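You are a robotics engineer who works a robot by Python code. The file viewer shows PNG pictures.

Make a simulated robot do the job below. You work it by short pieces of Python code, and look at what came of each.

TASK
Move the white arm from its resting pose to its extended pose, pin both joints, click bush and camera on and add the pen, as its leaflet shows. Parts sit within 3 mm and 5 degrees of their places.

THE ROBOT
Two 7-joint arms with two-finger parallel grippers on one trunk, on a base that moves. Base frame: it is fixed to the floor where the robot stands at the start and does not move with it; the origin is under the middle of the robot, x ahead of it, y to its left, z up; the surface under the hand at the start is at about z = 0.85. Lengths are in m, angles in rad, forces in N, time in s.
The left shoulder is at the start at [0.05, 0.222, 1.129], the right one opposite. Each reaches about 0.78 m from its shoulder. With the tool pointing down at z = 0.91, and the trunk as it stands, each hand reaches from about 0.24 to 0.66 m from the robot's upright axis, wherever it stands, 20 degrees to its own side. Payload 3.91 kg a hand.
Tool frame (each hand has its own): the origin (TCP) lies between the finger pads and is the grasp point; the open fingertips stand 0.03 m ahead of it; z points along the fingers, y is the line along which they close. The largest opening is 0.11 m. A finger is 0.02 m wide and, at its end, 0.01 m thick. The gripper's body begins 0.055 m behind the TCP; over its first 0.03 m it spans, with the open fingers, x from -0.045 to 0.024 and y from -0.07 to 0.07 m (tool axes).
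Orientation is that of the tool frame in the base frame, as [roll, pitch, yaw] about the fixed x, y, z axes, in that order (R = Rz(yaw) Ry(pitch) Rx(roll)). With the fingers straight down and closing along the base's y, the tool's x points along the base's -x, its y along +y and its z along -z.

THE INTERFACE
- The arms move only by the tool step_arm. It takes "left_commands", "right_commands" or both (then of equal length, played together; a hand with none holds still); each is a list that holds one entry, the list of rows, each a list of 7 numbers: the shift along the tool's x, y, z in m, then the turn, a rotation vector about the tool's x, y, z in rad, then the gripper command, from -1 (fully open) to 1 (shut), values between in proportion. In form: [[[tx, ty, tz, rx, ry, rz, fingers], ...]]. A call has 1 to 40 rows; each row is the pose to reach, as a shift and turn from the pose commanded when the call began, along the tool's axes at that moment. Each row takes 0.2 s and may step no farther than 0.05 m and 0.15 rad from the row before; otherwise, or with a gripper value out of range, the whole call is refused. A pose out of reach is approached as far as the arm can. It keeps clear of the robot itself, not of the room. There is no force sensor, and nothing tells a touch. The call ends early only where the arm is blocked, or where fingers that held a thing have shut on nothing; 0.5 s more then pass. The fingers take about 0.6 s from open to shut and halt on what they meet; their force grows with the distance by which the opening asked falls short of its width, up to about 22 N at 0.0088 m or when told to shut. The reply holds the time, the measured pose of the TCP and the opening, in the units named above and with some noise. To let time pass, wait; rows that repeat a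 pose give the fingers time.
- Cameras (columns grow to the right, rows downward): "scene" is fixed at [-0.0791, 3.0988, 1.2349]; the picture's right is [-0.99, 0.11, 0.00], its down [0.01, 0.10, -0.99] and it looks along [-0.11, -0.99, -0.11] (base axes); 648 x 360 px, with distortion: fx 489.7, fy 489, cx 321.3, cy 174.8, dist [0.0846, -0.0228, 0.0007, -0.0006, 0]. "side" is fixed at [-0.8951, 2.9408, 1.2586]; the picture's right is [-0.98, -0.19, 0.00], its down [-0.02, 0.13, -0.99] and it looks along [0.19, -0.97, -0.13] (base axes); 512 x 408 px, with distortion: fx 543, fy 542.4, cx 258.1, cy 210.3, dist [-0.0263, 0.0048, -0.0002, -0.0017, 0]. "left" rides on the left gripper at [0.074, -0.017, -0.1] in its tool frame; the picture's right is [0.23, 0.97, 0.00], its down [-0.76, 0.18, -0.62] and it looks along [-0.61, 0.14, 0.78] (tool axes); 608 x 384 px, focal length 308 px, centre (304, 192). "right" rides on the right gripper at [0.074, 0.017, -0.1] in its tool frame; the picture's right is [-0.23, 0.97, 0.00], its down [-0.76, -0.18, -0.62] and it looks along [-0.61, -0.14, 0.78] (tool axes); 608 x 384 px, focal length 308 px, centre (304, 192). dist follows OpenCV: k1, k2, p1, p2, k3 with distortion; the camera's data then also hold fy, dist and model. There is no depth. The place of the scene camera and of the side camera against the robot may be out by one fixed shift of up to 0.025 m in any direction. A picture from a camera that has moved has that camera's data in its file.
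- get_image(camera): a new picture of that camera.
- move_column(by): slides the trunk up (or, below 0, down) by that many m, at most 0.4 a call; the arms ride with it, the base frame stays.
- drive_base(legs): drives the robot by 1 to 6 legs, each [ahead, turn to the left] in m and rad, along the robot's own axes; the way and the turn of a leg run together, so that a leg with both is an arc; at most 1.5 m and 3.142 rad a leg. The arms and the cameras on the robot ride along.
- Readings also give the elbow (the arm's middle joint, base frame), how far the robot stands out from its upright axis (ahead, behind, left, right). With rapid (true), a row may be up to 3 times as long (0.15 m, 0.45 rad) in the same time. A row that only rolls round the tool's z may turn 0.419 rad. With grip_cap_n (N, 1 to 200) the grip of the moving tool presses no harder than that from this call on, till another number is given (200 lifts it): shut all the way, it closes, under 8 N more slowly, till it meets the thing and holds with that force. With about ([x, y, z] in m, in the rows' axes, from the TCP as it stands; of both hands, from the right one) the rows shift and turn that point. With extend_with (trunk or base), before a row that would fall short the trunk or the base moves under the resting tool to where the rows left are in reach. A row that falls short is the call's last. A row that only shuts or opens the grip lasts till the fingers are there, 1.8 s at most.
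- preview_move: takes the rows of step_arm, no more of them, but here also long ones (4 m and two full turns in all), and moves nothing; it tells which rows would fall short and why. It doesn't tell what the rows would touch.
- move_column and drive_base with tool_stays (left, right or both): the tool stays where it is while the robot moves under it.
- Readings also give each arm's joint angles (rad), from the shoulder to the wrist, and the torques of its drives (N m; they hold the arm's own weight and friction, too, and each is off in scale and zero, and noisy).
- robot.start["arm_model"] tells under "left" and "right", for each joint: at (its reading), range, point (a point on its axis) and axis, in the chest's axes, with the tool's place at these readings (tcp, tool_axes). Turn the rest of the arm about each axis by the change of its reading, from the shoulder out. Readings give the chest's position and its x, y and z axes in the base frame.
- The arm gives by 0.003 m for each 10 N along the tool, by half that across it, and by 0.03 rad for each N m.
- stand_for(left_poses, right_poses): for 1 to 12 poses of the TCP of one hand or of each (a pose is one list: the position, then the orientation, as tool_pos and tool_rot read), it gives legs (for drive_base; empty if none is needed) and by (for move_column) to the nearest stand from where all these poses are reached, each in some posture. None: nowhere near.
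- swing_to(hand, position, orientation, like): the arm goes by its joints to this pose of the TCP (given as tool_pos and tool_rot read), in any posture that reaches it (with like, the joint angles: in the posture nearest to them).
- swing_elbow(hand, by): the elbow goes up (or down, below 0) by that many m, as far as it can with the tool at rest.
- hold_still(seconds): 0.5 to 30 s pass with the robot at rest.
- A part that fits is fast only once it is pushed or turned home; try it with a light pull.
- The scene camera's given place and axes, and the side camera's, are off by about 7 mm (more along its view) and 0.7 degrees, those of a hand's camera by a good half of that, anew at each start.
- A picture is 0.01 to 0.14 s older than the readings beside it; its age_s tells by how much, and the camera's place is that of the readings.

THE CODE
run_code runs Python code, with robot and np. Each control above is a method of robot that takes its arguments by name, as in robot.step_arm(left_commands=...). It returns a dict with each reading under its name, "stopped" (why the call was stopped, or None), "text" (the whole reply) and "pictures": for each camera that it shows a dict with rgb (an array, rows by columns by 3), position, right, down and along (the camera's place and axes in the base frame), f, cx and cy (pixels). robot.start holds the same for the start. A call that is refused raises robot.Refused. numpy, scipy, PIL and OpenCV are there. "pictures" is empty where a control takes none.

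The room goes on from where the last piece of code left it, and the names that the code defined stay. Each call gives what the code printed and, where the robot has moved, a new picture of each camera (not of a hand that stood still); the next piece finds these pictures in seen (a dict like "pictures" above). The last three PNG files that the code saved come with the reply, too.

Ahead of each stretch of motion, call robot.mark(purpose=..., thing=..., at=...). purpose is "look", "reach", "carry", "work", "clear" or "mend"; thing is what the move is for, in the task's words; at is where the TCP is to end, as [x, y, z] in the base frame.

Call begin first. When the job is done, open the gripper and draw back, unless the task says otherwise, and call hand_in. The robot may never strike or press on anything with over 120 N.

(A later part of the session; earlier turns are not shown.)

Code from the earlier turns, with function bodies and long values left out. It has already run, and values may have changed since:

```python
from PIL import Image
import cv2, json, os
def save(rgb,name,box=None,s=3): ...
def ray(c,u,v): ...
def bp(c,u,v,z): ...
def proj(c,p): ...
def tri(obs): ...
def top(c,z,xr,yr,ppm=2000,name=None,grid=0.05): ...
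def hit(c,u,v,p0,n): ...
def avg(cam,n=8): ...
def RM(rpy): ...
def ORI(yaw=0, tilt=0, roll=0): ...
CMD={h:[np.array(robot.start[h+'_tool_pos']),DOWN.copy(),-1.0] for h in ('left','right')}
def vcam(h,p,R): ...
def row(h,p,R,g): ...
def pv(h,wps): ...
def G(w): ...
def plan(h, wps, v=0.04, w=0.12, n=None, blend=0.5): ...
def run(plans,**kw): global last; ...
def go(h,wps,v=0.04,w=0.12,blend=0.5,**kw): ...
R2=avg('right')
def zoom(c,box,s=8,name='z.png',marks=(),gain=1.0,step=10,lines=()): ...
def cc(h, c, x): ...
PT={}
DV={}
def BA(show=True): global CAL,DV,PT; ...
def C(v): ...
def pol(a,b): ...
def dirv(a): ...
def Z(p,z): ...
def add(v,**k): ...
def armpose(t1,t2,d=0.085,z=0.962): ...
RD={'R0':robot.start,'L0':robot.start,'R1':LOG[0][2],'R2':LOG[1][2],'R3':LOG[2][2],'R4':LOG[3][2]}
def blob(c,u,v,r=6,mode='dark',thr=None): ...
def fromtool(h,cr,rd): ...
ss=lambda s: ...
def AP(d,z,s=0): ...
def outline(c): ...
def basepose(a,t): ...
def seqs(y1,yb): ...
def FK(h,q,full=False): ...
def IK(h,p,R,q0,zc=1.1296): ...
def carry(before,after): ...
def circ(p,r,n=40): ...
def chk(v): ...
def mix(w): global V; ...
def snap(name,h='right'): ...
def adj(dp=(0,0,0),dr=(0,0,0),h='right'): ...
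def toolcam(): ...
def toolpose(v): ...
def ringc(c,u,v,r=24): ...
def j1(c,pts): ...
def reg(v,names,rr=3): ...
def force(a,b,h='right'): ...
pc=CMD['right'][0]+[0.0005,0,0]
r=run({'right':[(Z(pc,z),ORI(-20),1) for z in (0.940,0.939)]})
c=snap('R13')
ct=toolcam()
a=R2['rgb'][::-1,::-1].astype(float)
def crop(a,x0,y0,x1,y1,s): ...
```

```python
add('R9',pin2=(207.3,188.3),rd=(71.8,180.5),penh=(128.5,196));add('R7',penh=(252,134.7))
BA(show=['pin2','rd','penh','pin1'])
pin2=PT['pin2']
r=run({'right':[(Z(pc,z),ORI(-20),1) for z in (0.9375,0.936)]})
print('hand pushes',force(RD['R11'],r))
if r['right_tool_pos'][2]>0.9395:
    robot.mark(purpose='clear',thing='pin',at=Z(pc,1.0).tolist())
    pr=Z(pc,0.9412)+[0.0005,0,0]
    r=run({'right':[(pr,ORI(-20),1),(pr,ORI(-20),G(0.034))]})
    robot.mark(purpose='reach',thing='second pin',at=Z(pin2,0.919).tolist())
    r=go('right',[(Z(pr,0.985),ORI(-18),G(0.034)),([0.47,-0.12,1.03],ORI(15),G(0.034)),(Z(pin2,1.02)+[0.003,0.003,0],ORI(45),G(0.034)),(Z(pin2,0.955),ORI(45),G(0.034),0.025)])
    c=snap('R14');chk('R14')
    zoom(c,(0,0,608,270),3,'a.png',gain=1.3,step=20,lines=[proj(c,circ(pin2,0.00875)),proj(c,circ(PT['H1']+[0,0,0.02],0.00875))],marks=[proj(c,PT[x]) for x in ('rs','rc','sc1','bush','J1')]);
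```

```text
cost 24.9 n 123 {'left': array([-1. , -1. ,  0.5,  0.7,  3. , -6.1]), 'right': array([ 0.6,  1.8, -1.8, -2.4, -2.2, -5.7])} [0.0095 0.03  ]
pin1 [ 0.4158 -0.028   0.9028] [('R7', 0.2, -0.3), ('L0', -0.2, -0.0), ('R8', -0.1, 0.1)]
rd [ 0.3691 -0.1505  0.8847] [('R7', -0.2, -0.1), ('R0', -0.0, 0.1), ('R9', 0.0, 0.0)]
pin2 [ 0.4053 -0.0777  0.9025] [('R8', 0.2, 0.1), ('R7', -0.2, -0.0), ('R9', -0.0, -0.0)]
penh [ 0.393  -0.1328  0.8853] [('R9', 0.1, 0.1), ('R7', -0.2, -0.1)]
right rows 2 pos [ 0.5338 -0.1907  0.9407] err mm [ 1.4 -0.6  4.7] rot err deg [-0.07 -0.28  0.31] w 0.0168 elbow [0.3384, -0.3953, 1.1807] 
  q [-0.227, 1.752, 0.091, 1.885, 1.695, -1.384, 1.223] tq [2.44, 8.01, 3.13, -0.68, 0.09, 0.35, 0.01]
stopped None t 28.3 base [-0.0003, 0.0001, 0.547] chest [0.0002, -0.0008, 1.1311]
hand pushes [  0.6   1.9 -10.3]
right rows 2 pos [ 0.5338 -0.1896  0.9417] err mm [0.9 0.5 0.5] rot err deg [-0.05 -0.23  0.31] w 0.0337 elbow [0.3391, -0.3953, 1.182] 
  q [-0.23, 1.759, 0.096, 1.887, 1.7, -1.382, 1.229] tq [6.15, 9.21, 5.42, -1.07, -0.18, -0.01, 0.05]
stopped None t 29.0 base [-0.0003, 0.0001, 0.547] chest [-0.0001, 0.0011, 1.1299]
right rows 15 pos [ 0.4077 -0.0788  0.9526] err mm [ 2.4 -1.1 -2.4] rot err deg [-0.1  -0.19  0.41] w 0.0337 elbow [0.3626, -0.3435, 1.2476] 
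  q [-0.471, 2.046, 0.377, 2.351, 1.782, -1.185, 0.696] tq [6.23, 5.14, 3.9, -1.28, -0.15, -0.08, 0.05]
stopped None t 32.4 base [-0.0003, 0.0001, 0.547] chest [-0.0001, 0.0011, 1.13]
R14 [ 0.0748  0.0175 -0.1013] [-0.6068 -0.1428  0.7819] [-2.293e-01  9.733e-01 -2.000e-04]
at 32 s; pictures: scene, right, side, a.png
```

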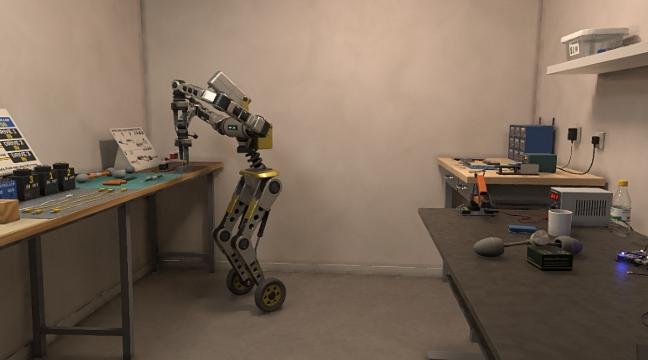

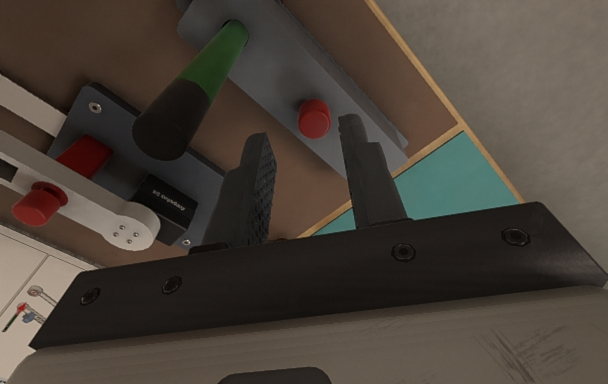

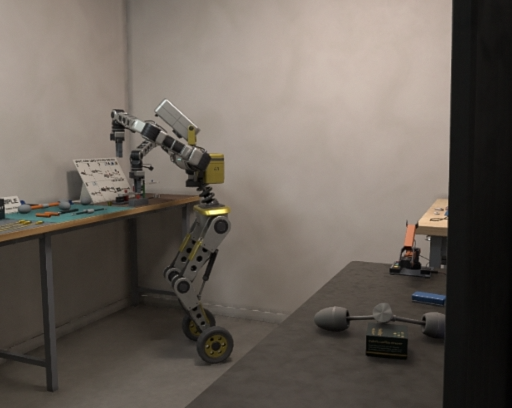

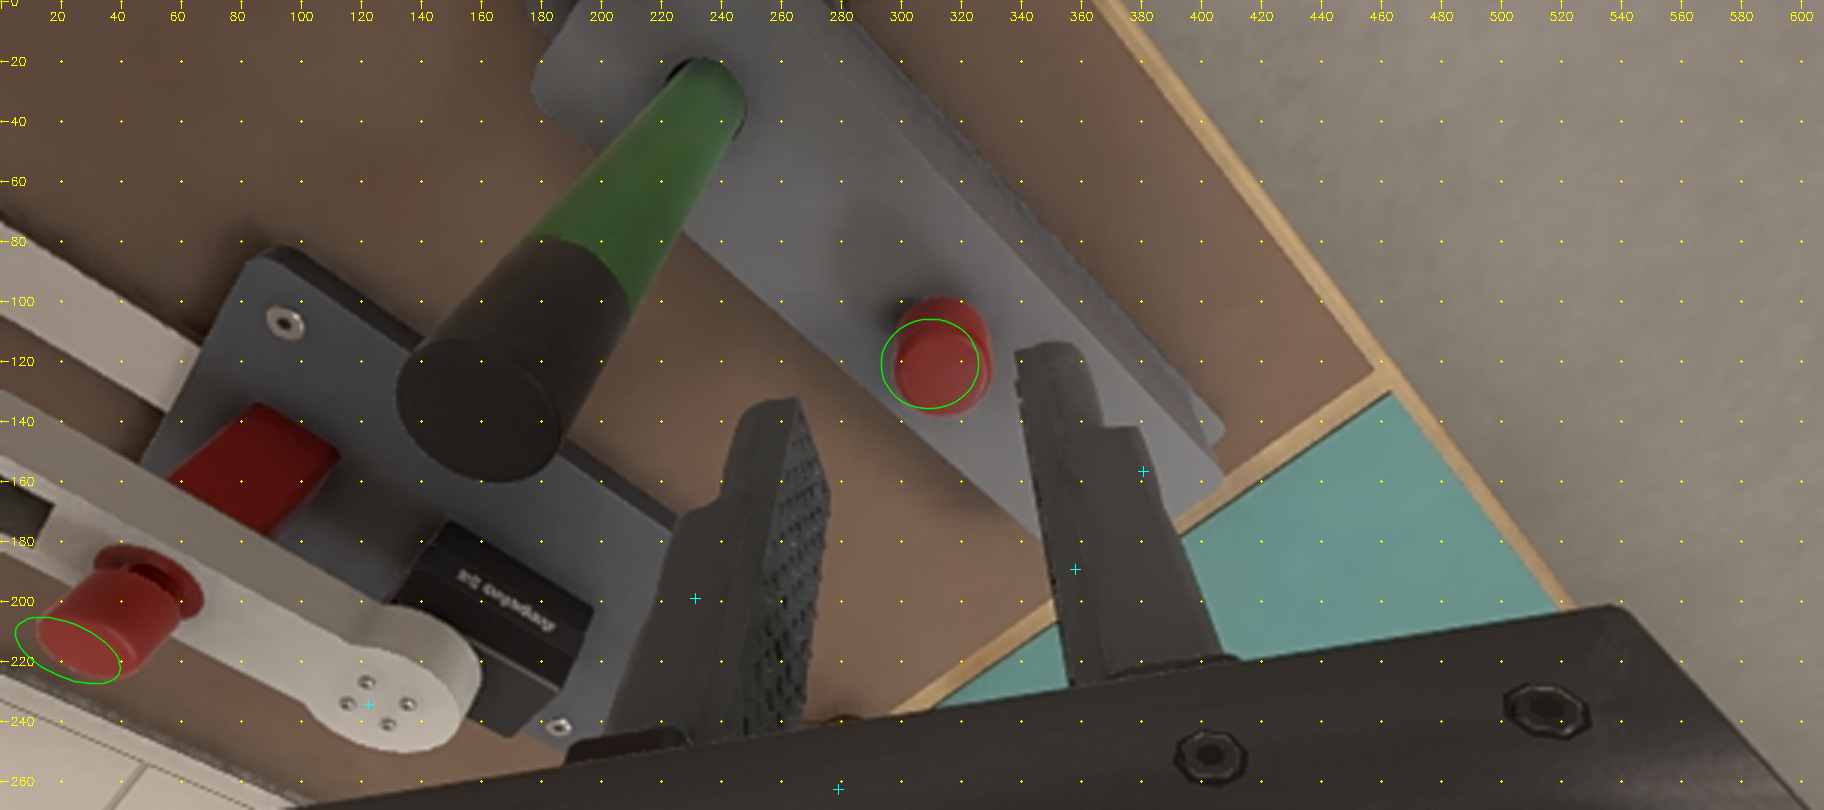

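```python
add('R14',pin2=(314,123.5),sc2=blob(c,94.5,107.3,3),sc3=blob(c,186,241.5,2),J1=(125.5,234.0),penh=(234.4,33),pentop=(159.3,136.3))
add('R1',pentop=(582,7))
BA(show=['pin2','penh','pentop','sc2','sc3','J1','H2']);print((DV['R14']*1e3).round(1))
p,R=toolpose('R14');print(p,'pin in tool',R.T@(PT['pin2']-p)*1e3,'pen top in tool',R.T@(PT['pentop']-p)*1e3,'world',(PT['pin2']-p)*1e3)
c=C('R14');zoom(c,(0,160,170,260),10,'a.png',gain=1.4,lines=[proj(c,circ(PT['H1']+[0,0,0.018],0.00875)),proj(c,circ(PT['H1'],0.0102))])
zoom(c,(120,0,350,170),7,'b.png',gain=1.6,lines=[proj(c,circ(PT['pin2'],0.00875)),proj(c,circ(PT['pentop'],0.006)),proj(c,circ(PT['penh'],0.0065))]);
```

```text
cost 31.3 n 134 {'left': array([-1. , -0.9,  0.3,  1.4,  3.5, -5.8]), 'right': array([ 0.6,  1.8, -2.4, -2. , -2.8, -5.7])} [0.0096 0.0301]
J1 [ 0.5436 -0.1419  0.9086] [('R1', 0.2, -0.2), ('L0', 0.8, 0.0), ('R3', -0.1, 0.2), ('R4', -0.1, 0.0), ('R7', 0.2, 0.1), ('R10', -0.2, -0.2), ('R14', -0.3, 0.1)]
sc2 [ 0.4932 -0.1953  0.8591] [('R1', -0.0, 0.1), ('L0', 0.0, -0.1), ('R7', 0.2, 0.1), ('R6', -0.2, 0.0), ('L2', 0.1, 0.0), ('R10', 0.2, -0.0), ('R11', -0.1, -0.1), ('R14', -0.1, 0.1)]
sc3 [ 0.5916 -0.0982  0.8586] [('R1', -0.0, 0.2), ('L0', -0.1, 0.1), ('R3', 0.1, 0.1), ('L2', 0.1, 0.2), ('R10', -0.0, -0.2), ('R11', 0.0, -0.0), ('R14', -0.1, -0.2)]
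H2 [ 0.5116 -0.2859  0.9576] [('R6', 0.0, 0.1), ('R10', 0.0, -0.1)]
pin2 [ 0.4043 -0.0765  0.9045] [('R8', 0.2, 0.1), ('R7', -0.1, -0.3), ('R9', -0.0, 0.3), ('R14', 0.0, -0.2)]
penh [ 0.3923 -0.1321  0.8861] [('R9', -0.0, -0.1), ('R7', -0.3, -0.2), ('R14', -0.1, 0.2)]
pentop [ 0.389  -0.1297  0.9953] [('R14', 0.0, -0.0), ('R1', 0.0, 0.0)]
[-0.6 -0.1 -0.1  0.1 -0.9 -0.1]
[ 0.40722015 -0.07943503  0.9533576 ] pin in tool [2.08403046e-02 4.35161233e+00 4.88836371e+01] pen top in tool [ 48.51410069 -22.4823676  -41.87906961] world [ -2.93296124   2.95778907 -48.89985855]
at 32 s; pictures: a.png, b.png
```

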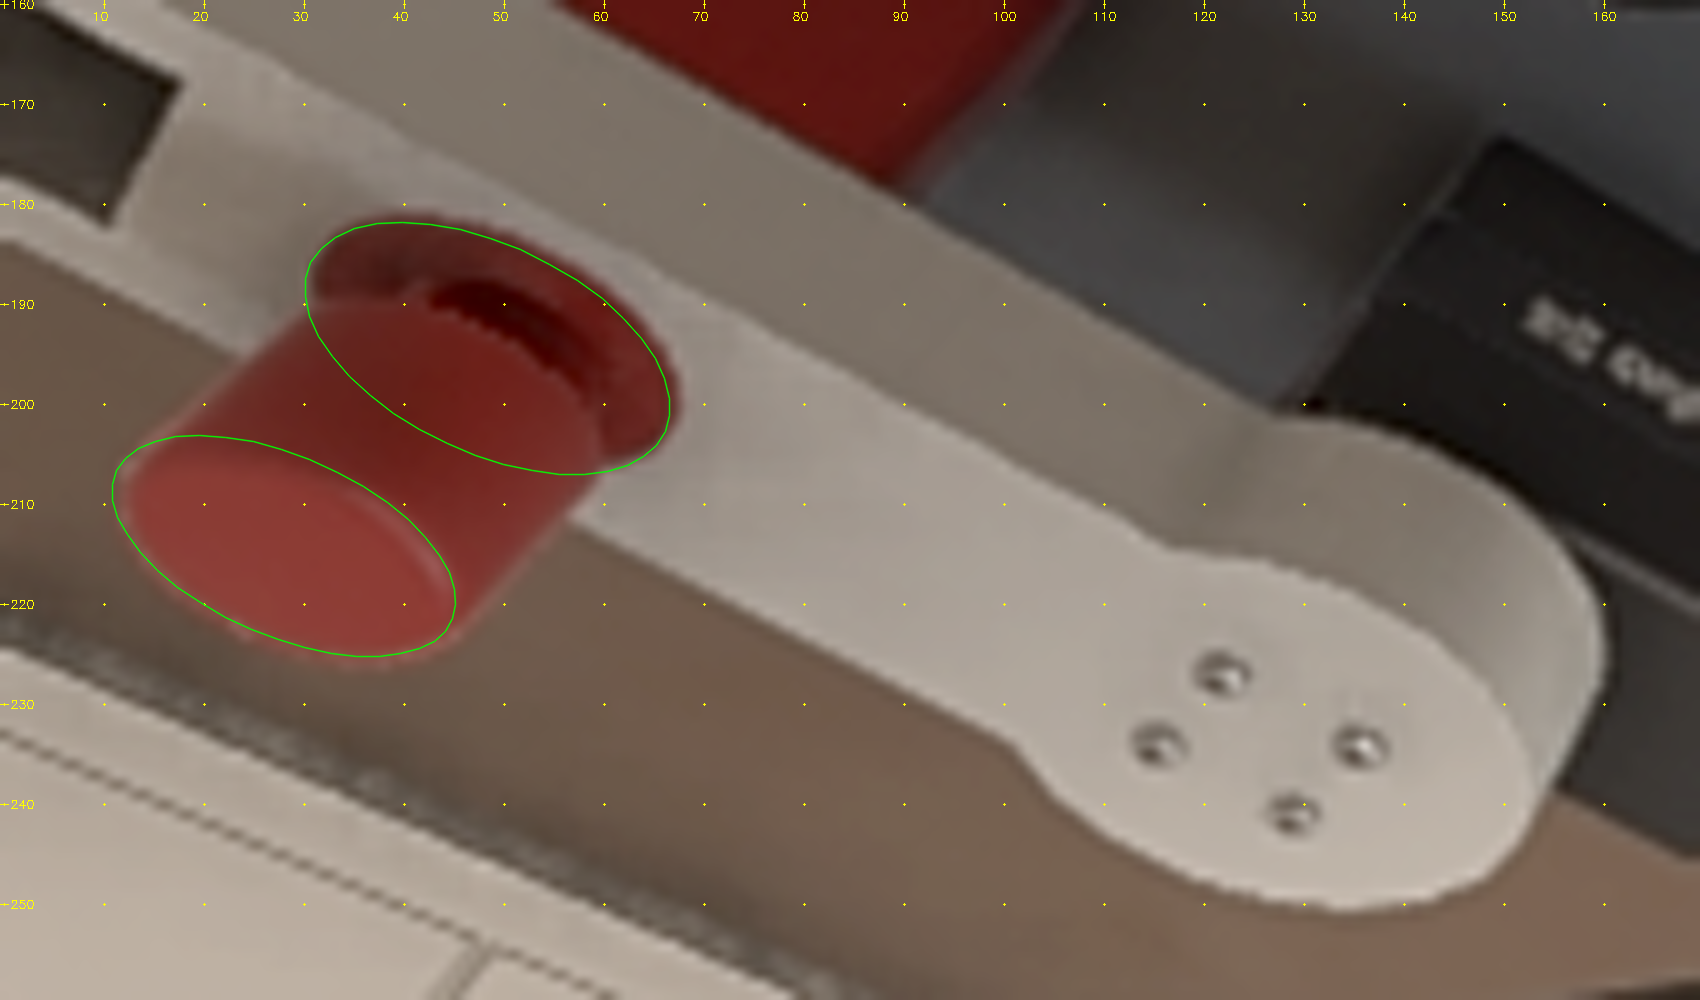

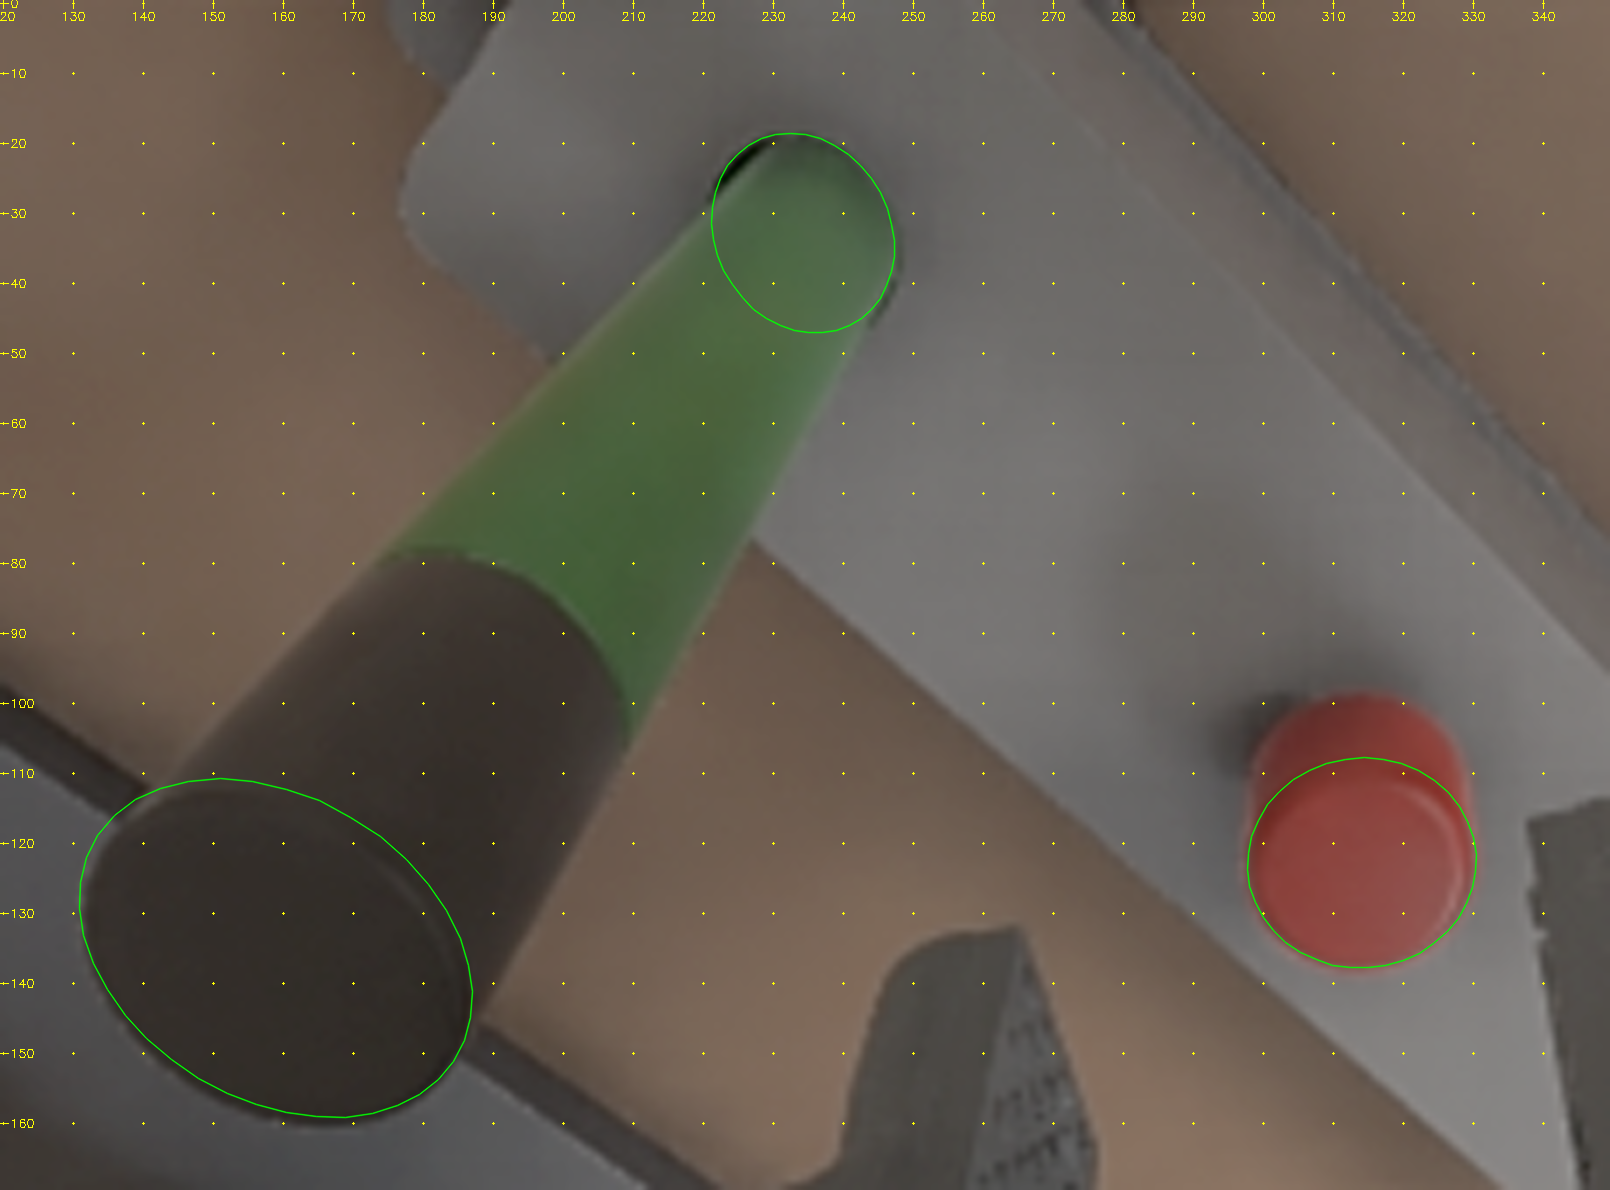

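```python
adj((1.2,0,-0.8),(-0.05,-0.22,0.28))
g=Z(CMD['right'][0]+[-0.0022,0.0023,0],0.9205)
r=run({'right':plan('right',[(Z(g,0.94),ORI(45),G(0.032)),(g,ORI(45),G(0.028))],v=0.016)+[(g,ORI(45),1.0)]})
c=snap('R15');chk('R15');ct=toolcam()
zoom(c,(0,0,420,260),4,'b.png',gain=1.5,step=20,lines=[proj(c,circ(PT['pentop'],0.006)),proj(c,circ(PT['penh'],0.0065))],marks=[proj(c,PT['sc2'])])
zoom(c,(240,90,370,190),9,'a.png',gain=1.5,lines=[proj(c,circ(PT['pin2'],0.00875)),proj(ct,circ([0,0,0.016],0.00875))]);
```

```text
right rows 5 pos [ 0.4037 -0.0761  0.9211] err mm [-0.6 -0.7  0.6] rot err deg [ 0.15  0.15 -0.22] w 0.016 elbow [0.3773, -0.3331, 1.2463] 
  q [-0.592, 2.077, 0.361, 2.351, 1.688, -1.077, 0.752] tq [6.19, 4.65, 3.92, -1.05, -0.12, -0.02, 0.04]
stopped None t 34.1 base [-0.0003, 0.0001, 0.547] chest [-0.0001, 0.0011, 1.13]
R15 [ 0.0727  0.0157 -0.0989] [-0.6081 -0.1421  0.7811] [-0.2255  0.9743  0.0016]
at 34 s; pictures: scene, right, side, b.png, a.png
```

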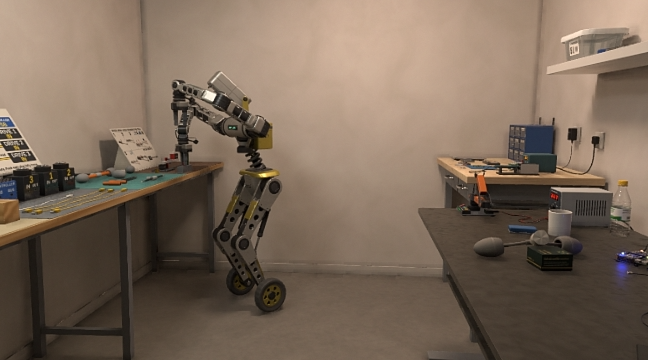

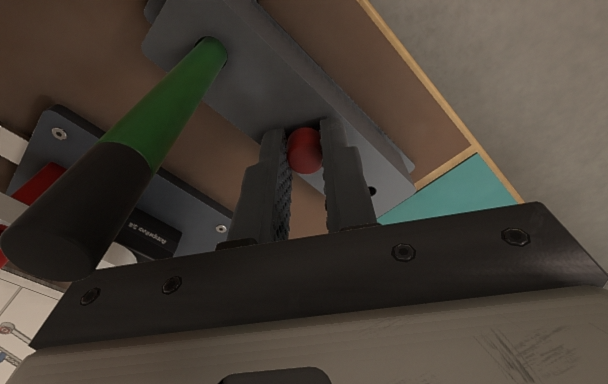

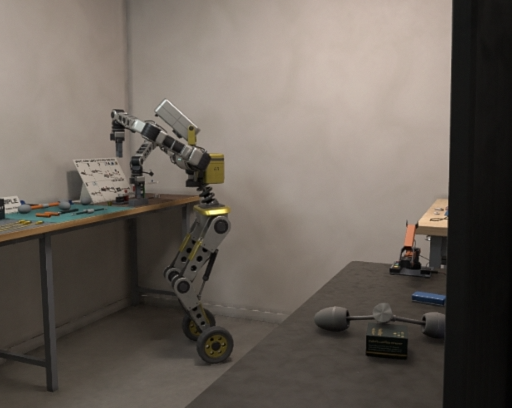

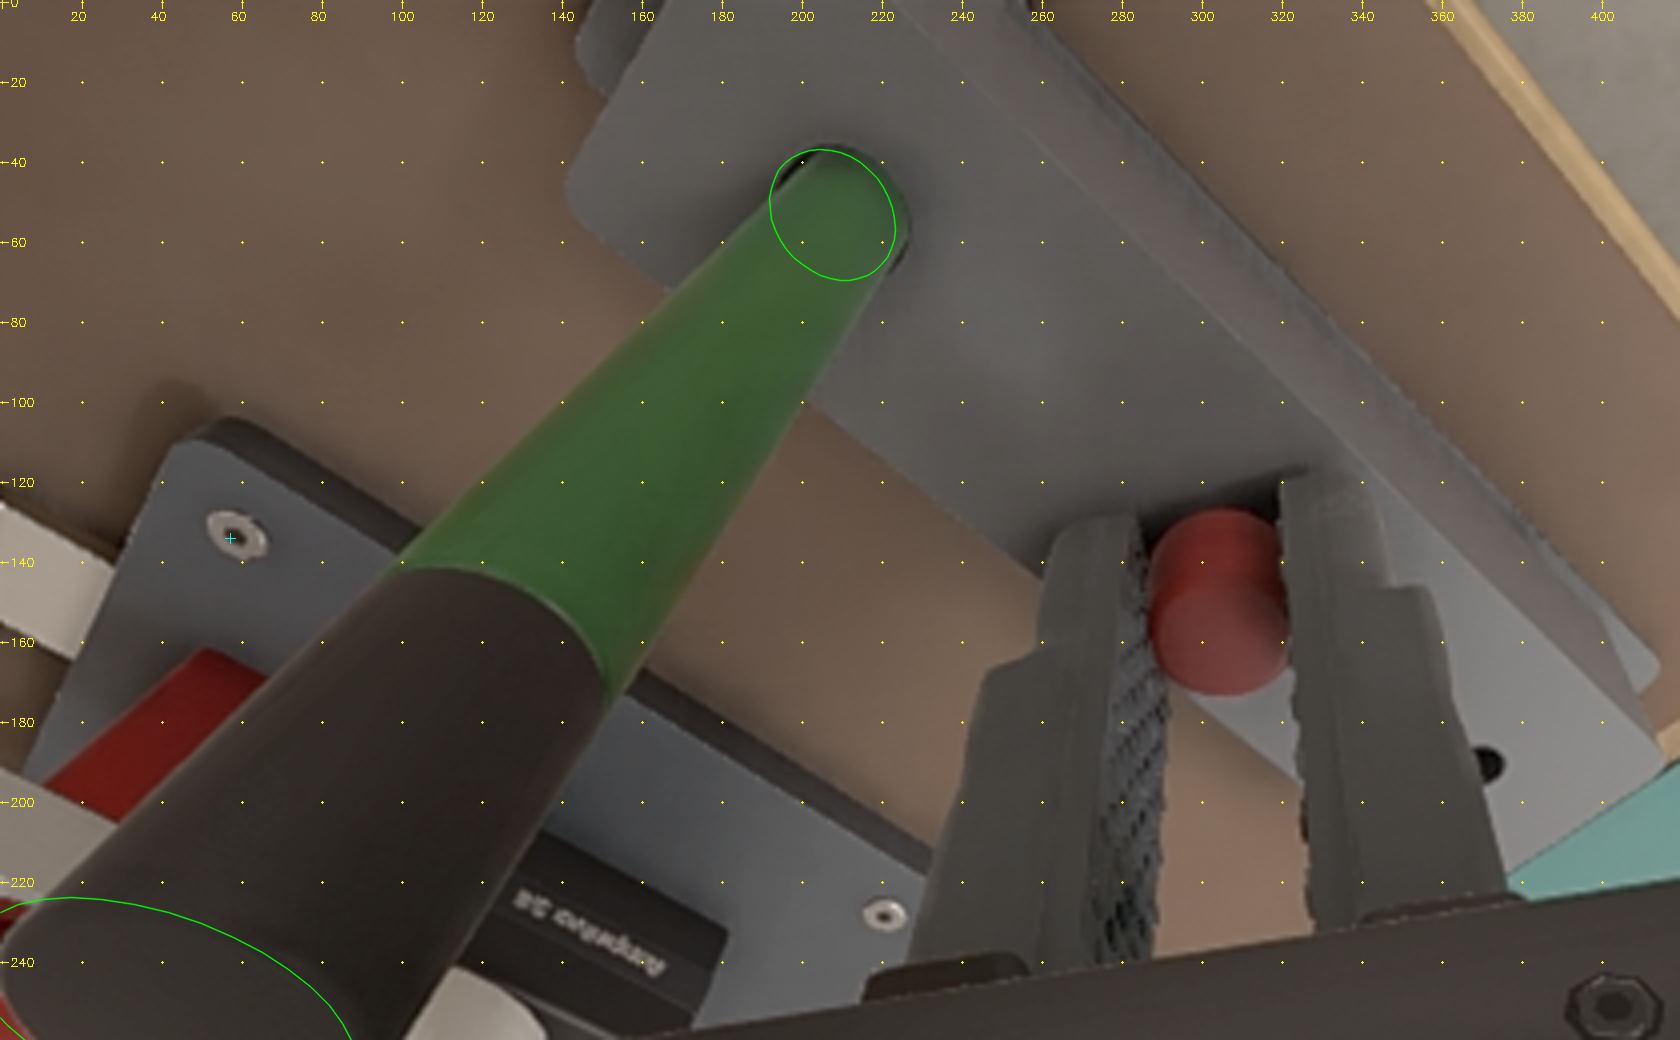

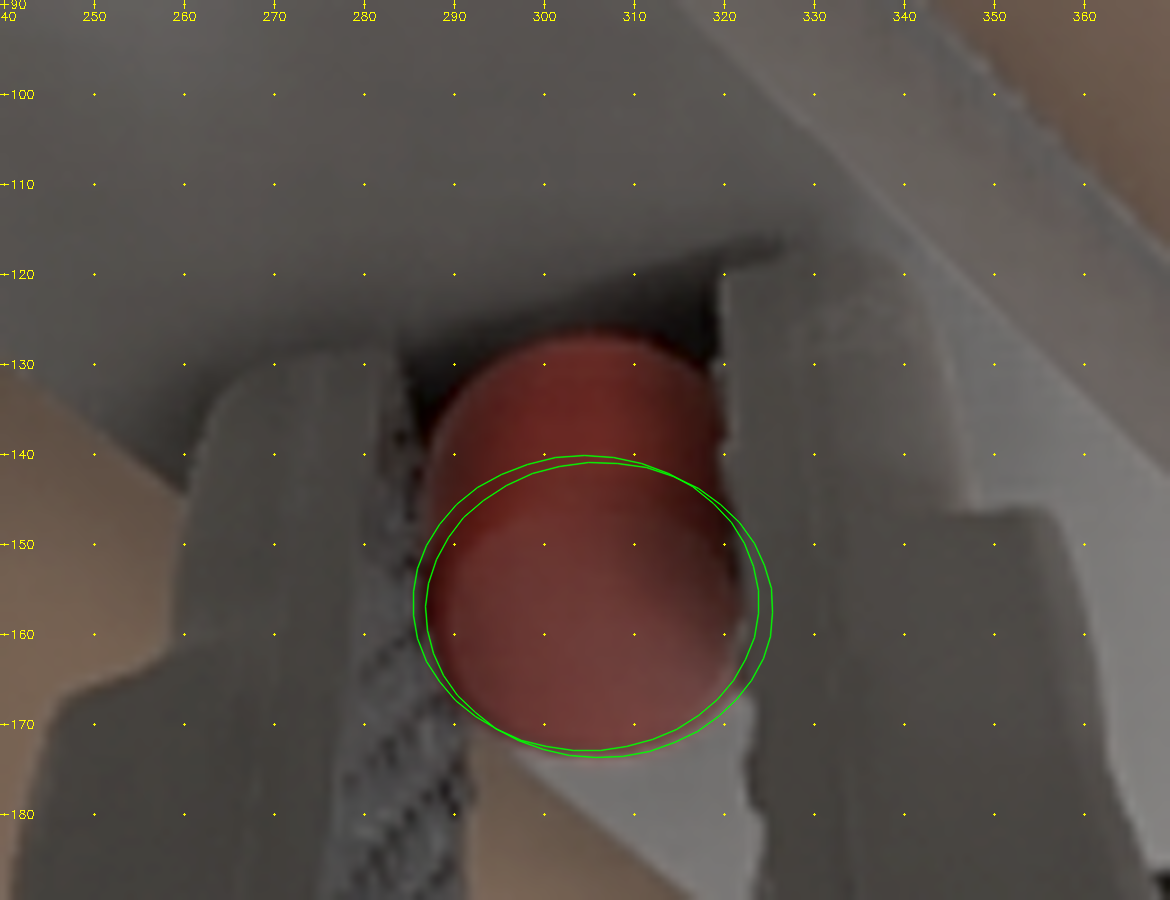

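```python
add('R15',sc2=blob(c,58.7,133.8,4),sc3=blob(c,220.7,228.4,2),penh=(210,52.5))
H2=PT['H2']
robot.mark(purpose='carry',thing='second pin',at=Z(H2,0.991).tolist())
r=go('right',[(Z(g,0.975),ORI(45),1,0.02),(Z(g,1.01)+[0.01,0.002,0],ORI(44),1),([0.47,-0.115,1.055],ORI(22),1),(Z(H2,1.05),ORI(-12),1),(Z(H2,1.033),ORI(-12),1,0.01)])
c=snap('R16');chk('R16')
zoom(c,(0,0,608,270),3,'b.png',gain=1.3,step=20,marks=[proj(c,PT[x]) for x in ('J1','sc2','sc3','tg','tD2','tD1')])
zoom(c,(260,70,350,180),12,'a.png',gain=1.3,step=5,lines=[proj(c,circ(H2,0.0032)),proj(ct,circ([0,0,0.016],0.00875))],marks=[proj(ct,[0,0,z]) for z in (0.05,0.06,0.07)]);
```

```text
right rows 15 pos [ 0.511  -0.2872  1.0326] err mm [-0.6 -1.3 -0.4] rot err deg [ 0.26  0.24 -0.01] w 0.016 elbow [0.2867, -0.4308, 1.1103] 
  q [-1.044, 1.386, 1.443, 1.845, 1.592, -1.974, 0.859] tq [3.38, 5.29, 5.23, -0.18, -0.09, -0.05, 0.05]
stopped None t 38.2 base [-0.0003, 0.0001, 0.547] chest [0.0001, -0.0002, 1.1293]
R16 [ 0.0747  0.0157 -0.0988] [-0.6083 -0.1412  0.781 ] [-0.2273  0.9738 -0.0011]
at 38 s; pictures: scene, right, side, b.png, a.png
```

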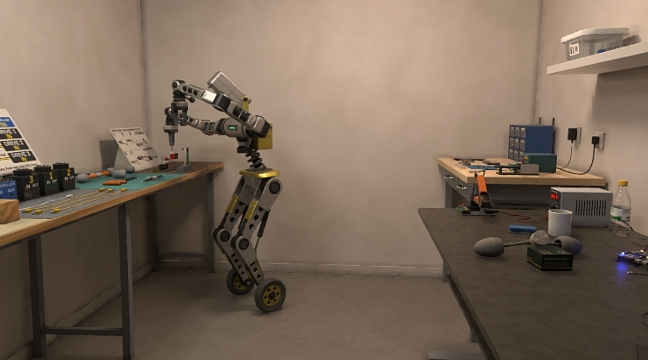

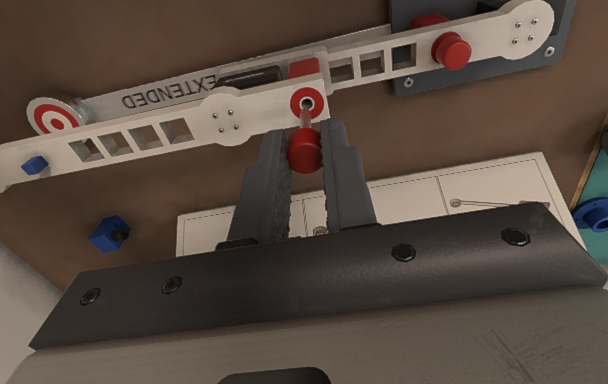

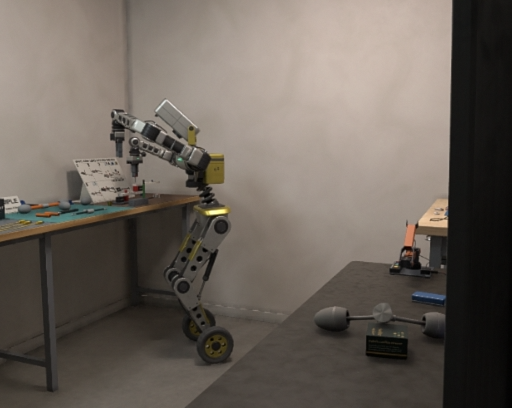

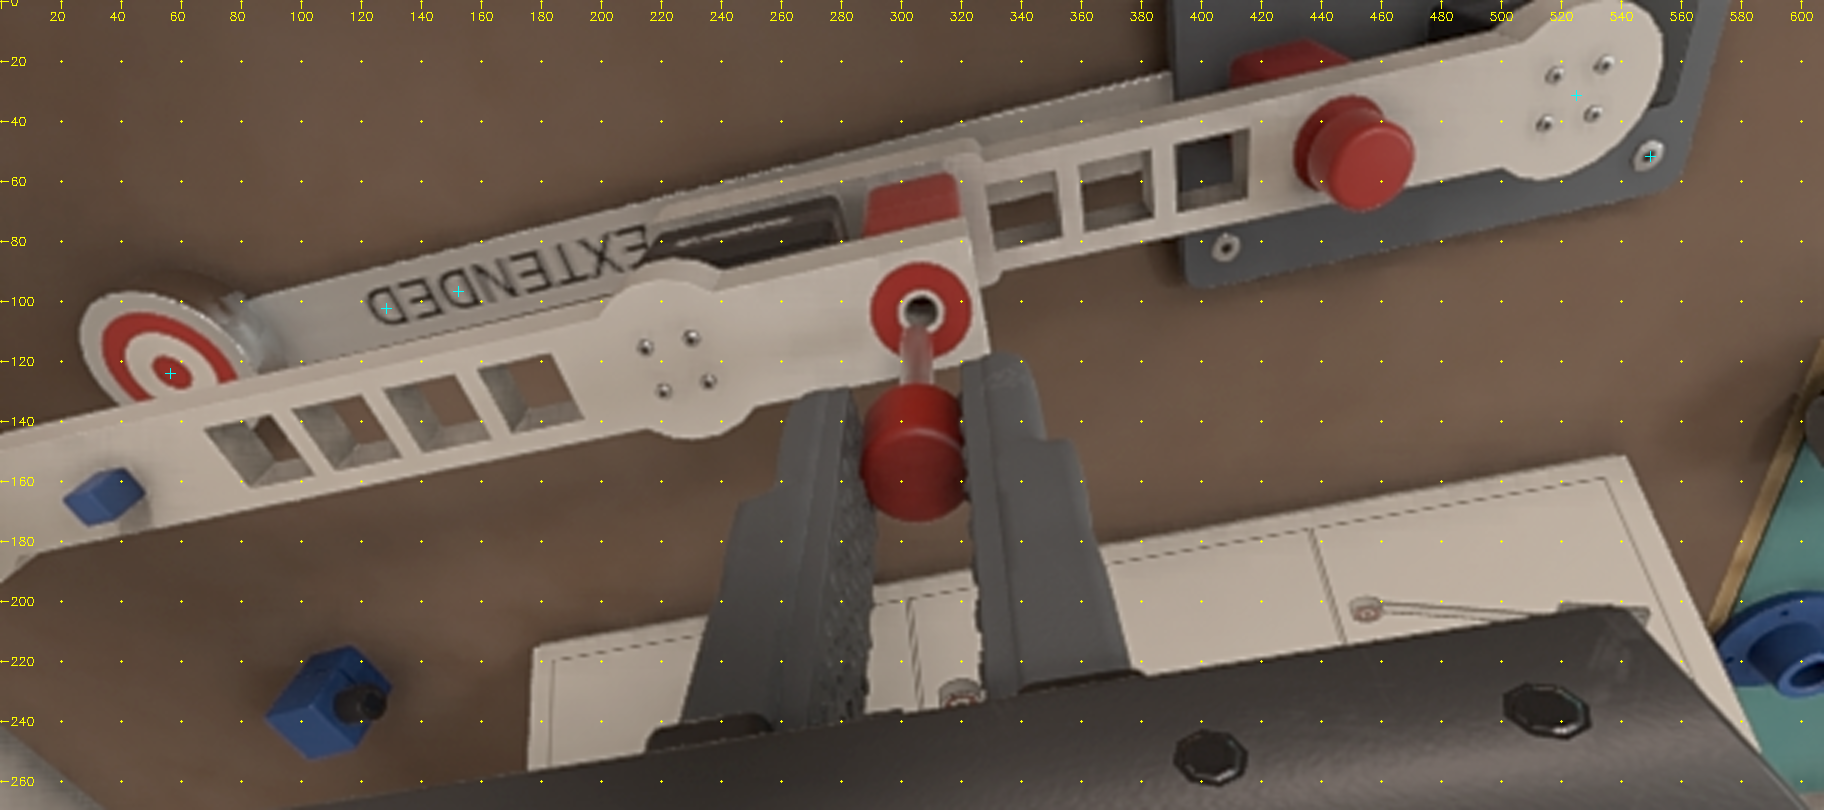

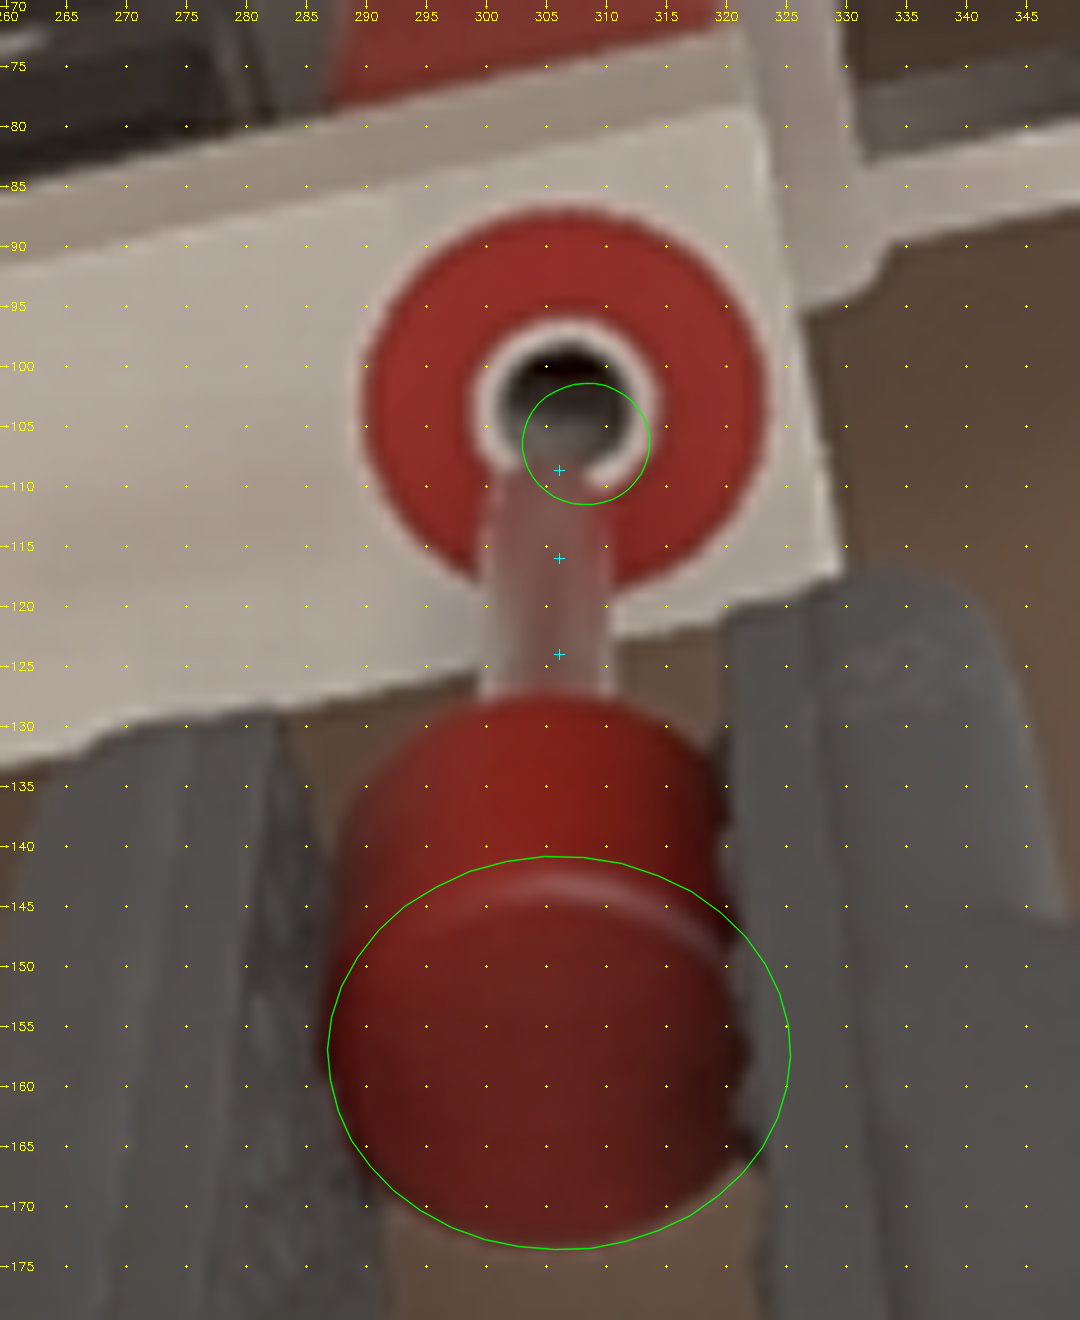

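```python
zoom(c,(0,85,250,265),7,'a.png',gain=1.4)
add('R16',J1=j1(c,[(517.7,24.7),(534.3,21.2),(514.5,41),(530.5,37.5)]),sc3=blob(c,549.5,51.3,3),tg=(57.2,123.6),tD2=(128.7,101.2),tD1=(152.7,95.5),sc4=blob(c,408.3,82,3))
c4=C('R4');add('R4',sc4=blob(c4,397.6,176.7,3))
BA(show=['J1','sc3','sc4','tg','tD2','H2']);c=C('R16');ct=toolcam();print((DV['R16']*1e3).round(1))
ZL2=0.957
h2=bp(c,306.6,103.3,ZL2);j2=np.mean([bp(c,*blob(c,u,v,2),ZL2) for u,v in ((215,115.5),(230.3,112.3),(221,130),(236,126.7))],0);st=bp(c,29.5,168.7,0.967)
print(h2,j2,st,pol(PT['J1'],h2),pol(PT['J1'],j2),pol(h2,j2),pol(j2,st),pol(PT['J1'],PT['tg']))
p,R=toolpose('R16');print('hole in tool',R.T@(h2-p)*1e3)
p,R=toolpose('R11');print('first hole in tool at entry',R.T@(bp(C('R11'),305.1,111.4,PT['H1'][2])-p)*1e3, 'pin tips',bp(ct,304.4,110.8,0.063)*1e3,bp(ct,305,112.3,0.063)*1e3)
```

```text
cost 490.9 n 151 {'left': array([-1.1, -0.7,  0.2,  2.6,  4.2, -6.3]), 'right': array([ 0.6,  1.8, -2.6, -1.8, -3.7, -5.8])} [0.0096 0.0301]
J1 [ 0.5436 -0.142   0.9081] [('R1', 0.2, -0.1), ('L0', 0.7, 0.0), ('R3', -0.2, 0.3), ('R4', -0.3, 0.0), ('R7', 0.3, -0.0), ('R10', -0.3, -0.1), ('R14', -0.3, -0.1), ('R16', 0.6, -0.2)]
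sc3 [ 0.5922 -0.0979  0.8568] [('R1', -0.2, 0.1), ('L0', 0.4, 0.1), ('R3', -0.2, -0.1), ('L2', 0.5, 0.2), ('R10', 0.0, -0.3), ('R11', -0.0, -0.2), ('R14', 0.5, -0.8), ('R15', -48.5, 41.9), ('R16', -0.1, 0.0)]
tD2 [ 0.4755 -0.4577  0.8527] [('R1', 0.1, 0.1), ('R0', 0.2, -0.2), ('R3', 0.2, -0.1), ('R4', -0.1, -0.2), ('R16', -0.2, 0.5)]
tg [ 0.4613 -0.5236  0.869 ] [('R3', 0.2, 0.1), ('R1', -0.1, 0.1), ('R16', -0.2, -0.1)]
H2 [ 0.5113 -0.2859  0.9578] [('R6', 0.0, 0.1), ('R10', 0.0, -0.1)]
sc4 [ 0.5671 -0.212   0.8586] [('R16', -0.1, 0.0), ('R4', 0.1, -0.0)]
[ 0.   0.2 -0.4 -0.3  0.  -0.5]
[ 0.50951962 -0.28626379  0.957     ] [ 0.49890224 -0.3378394   0.957     ] [ 0.46932523 -0.47064807  0.967     ] (np.float64(0.1482), np.float64(-103.3)) (np.float64(0.2008), np.float64(-102.86)) (np.float64(0.0527), np.float64(-101.63)) (np.float64(0.1361), np.float64(-102.56)) (np.float64(0.3903), np.float64(-102.18))
hole in tool [ 0.95519381  0.30913441 75.83092831]
first hole in tool at entry [ 3.10358373 -0.06995481 59.66979154] pin tips [ 2.10150488 -0.7203364  63.        ] [ 1.14001138 -0.58825212 63.        ]
at 38 s; pictures: a.png
```

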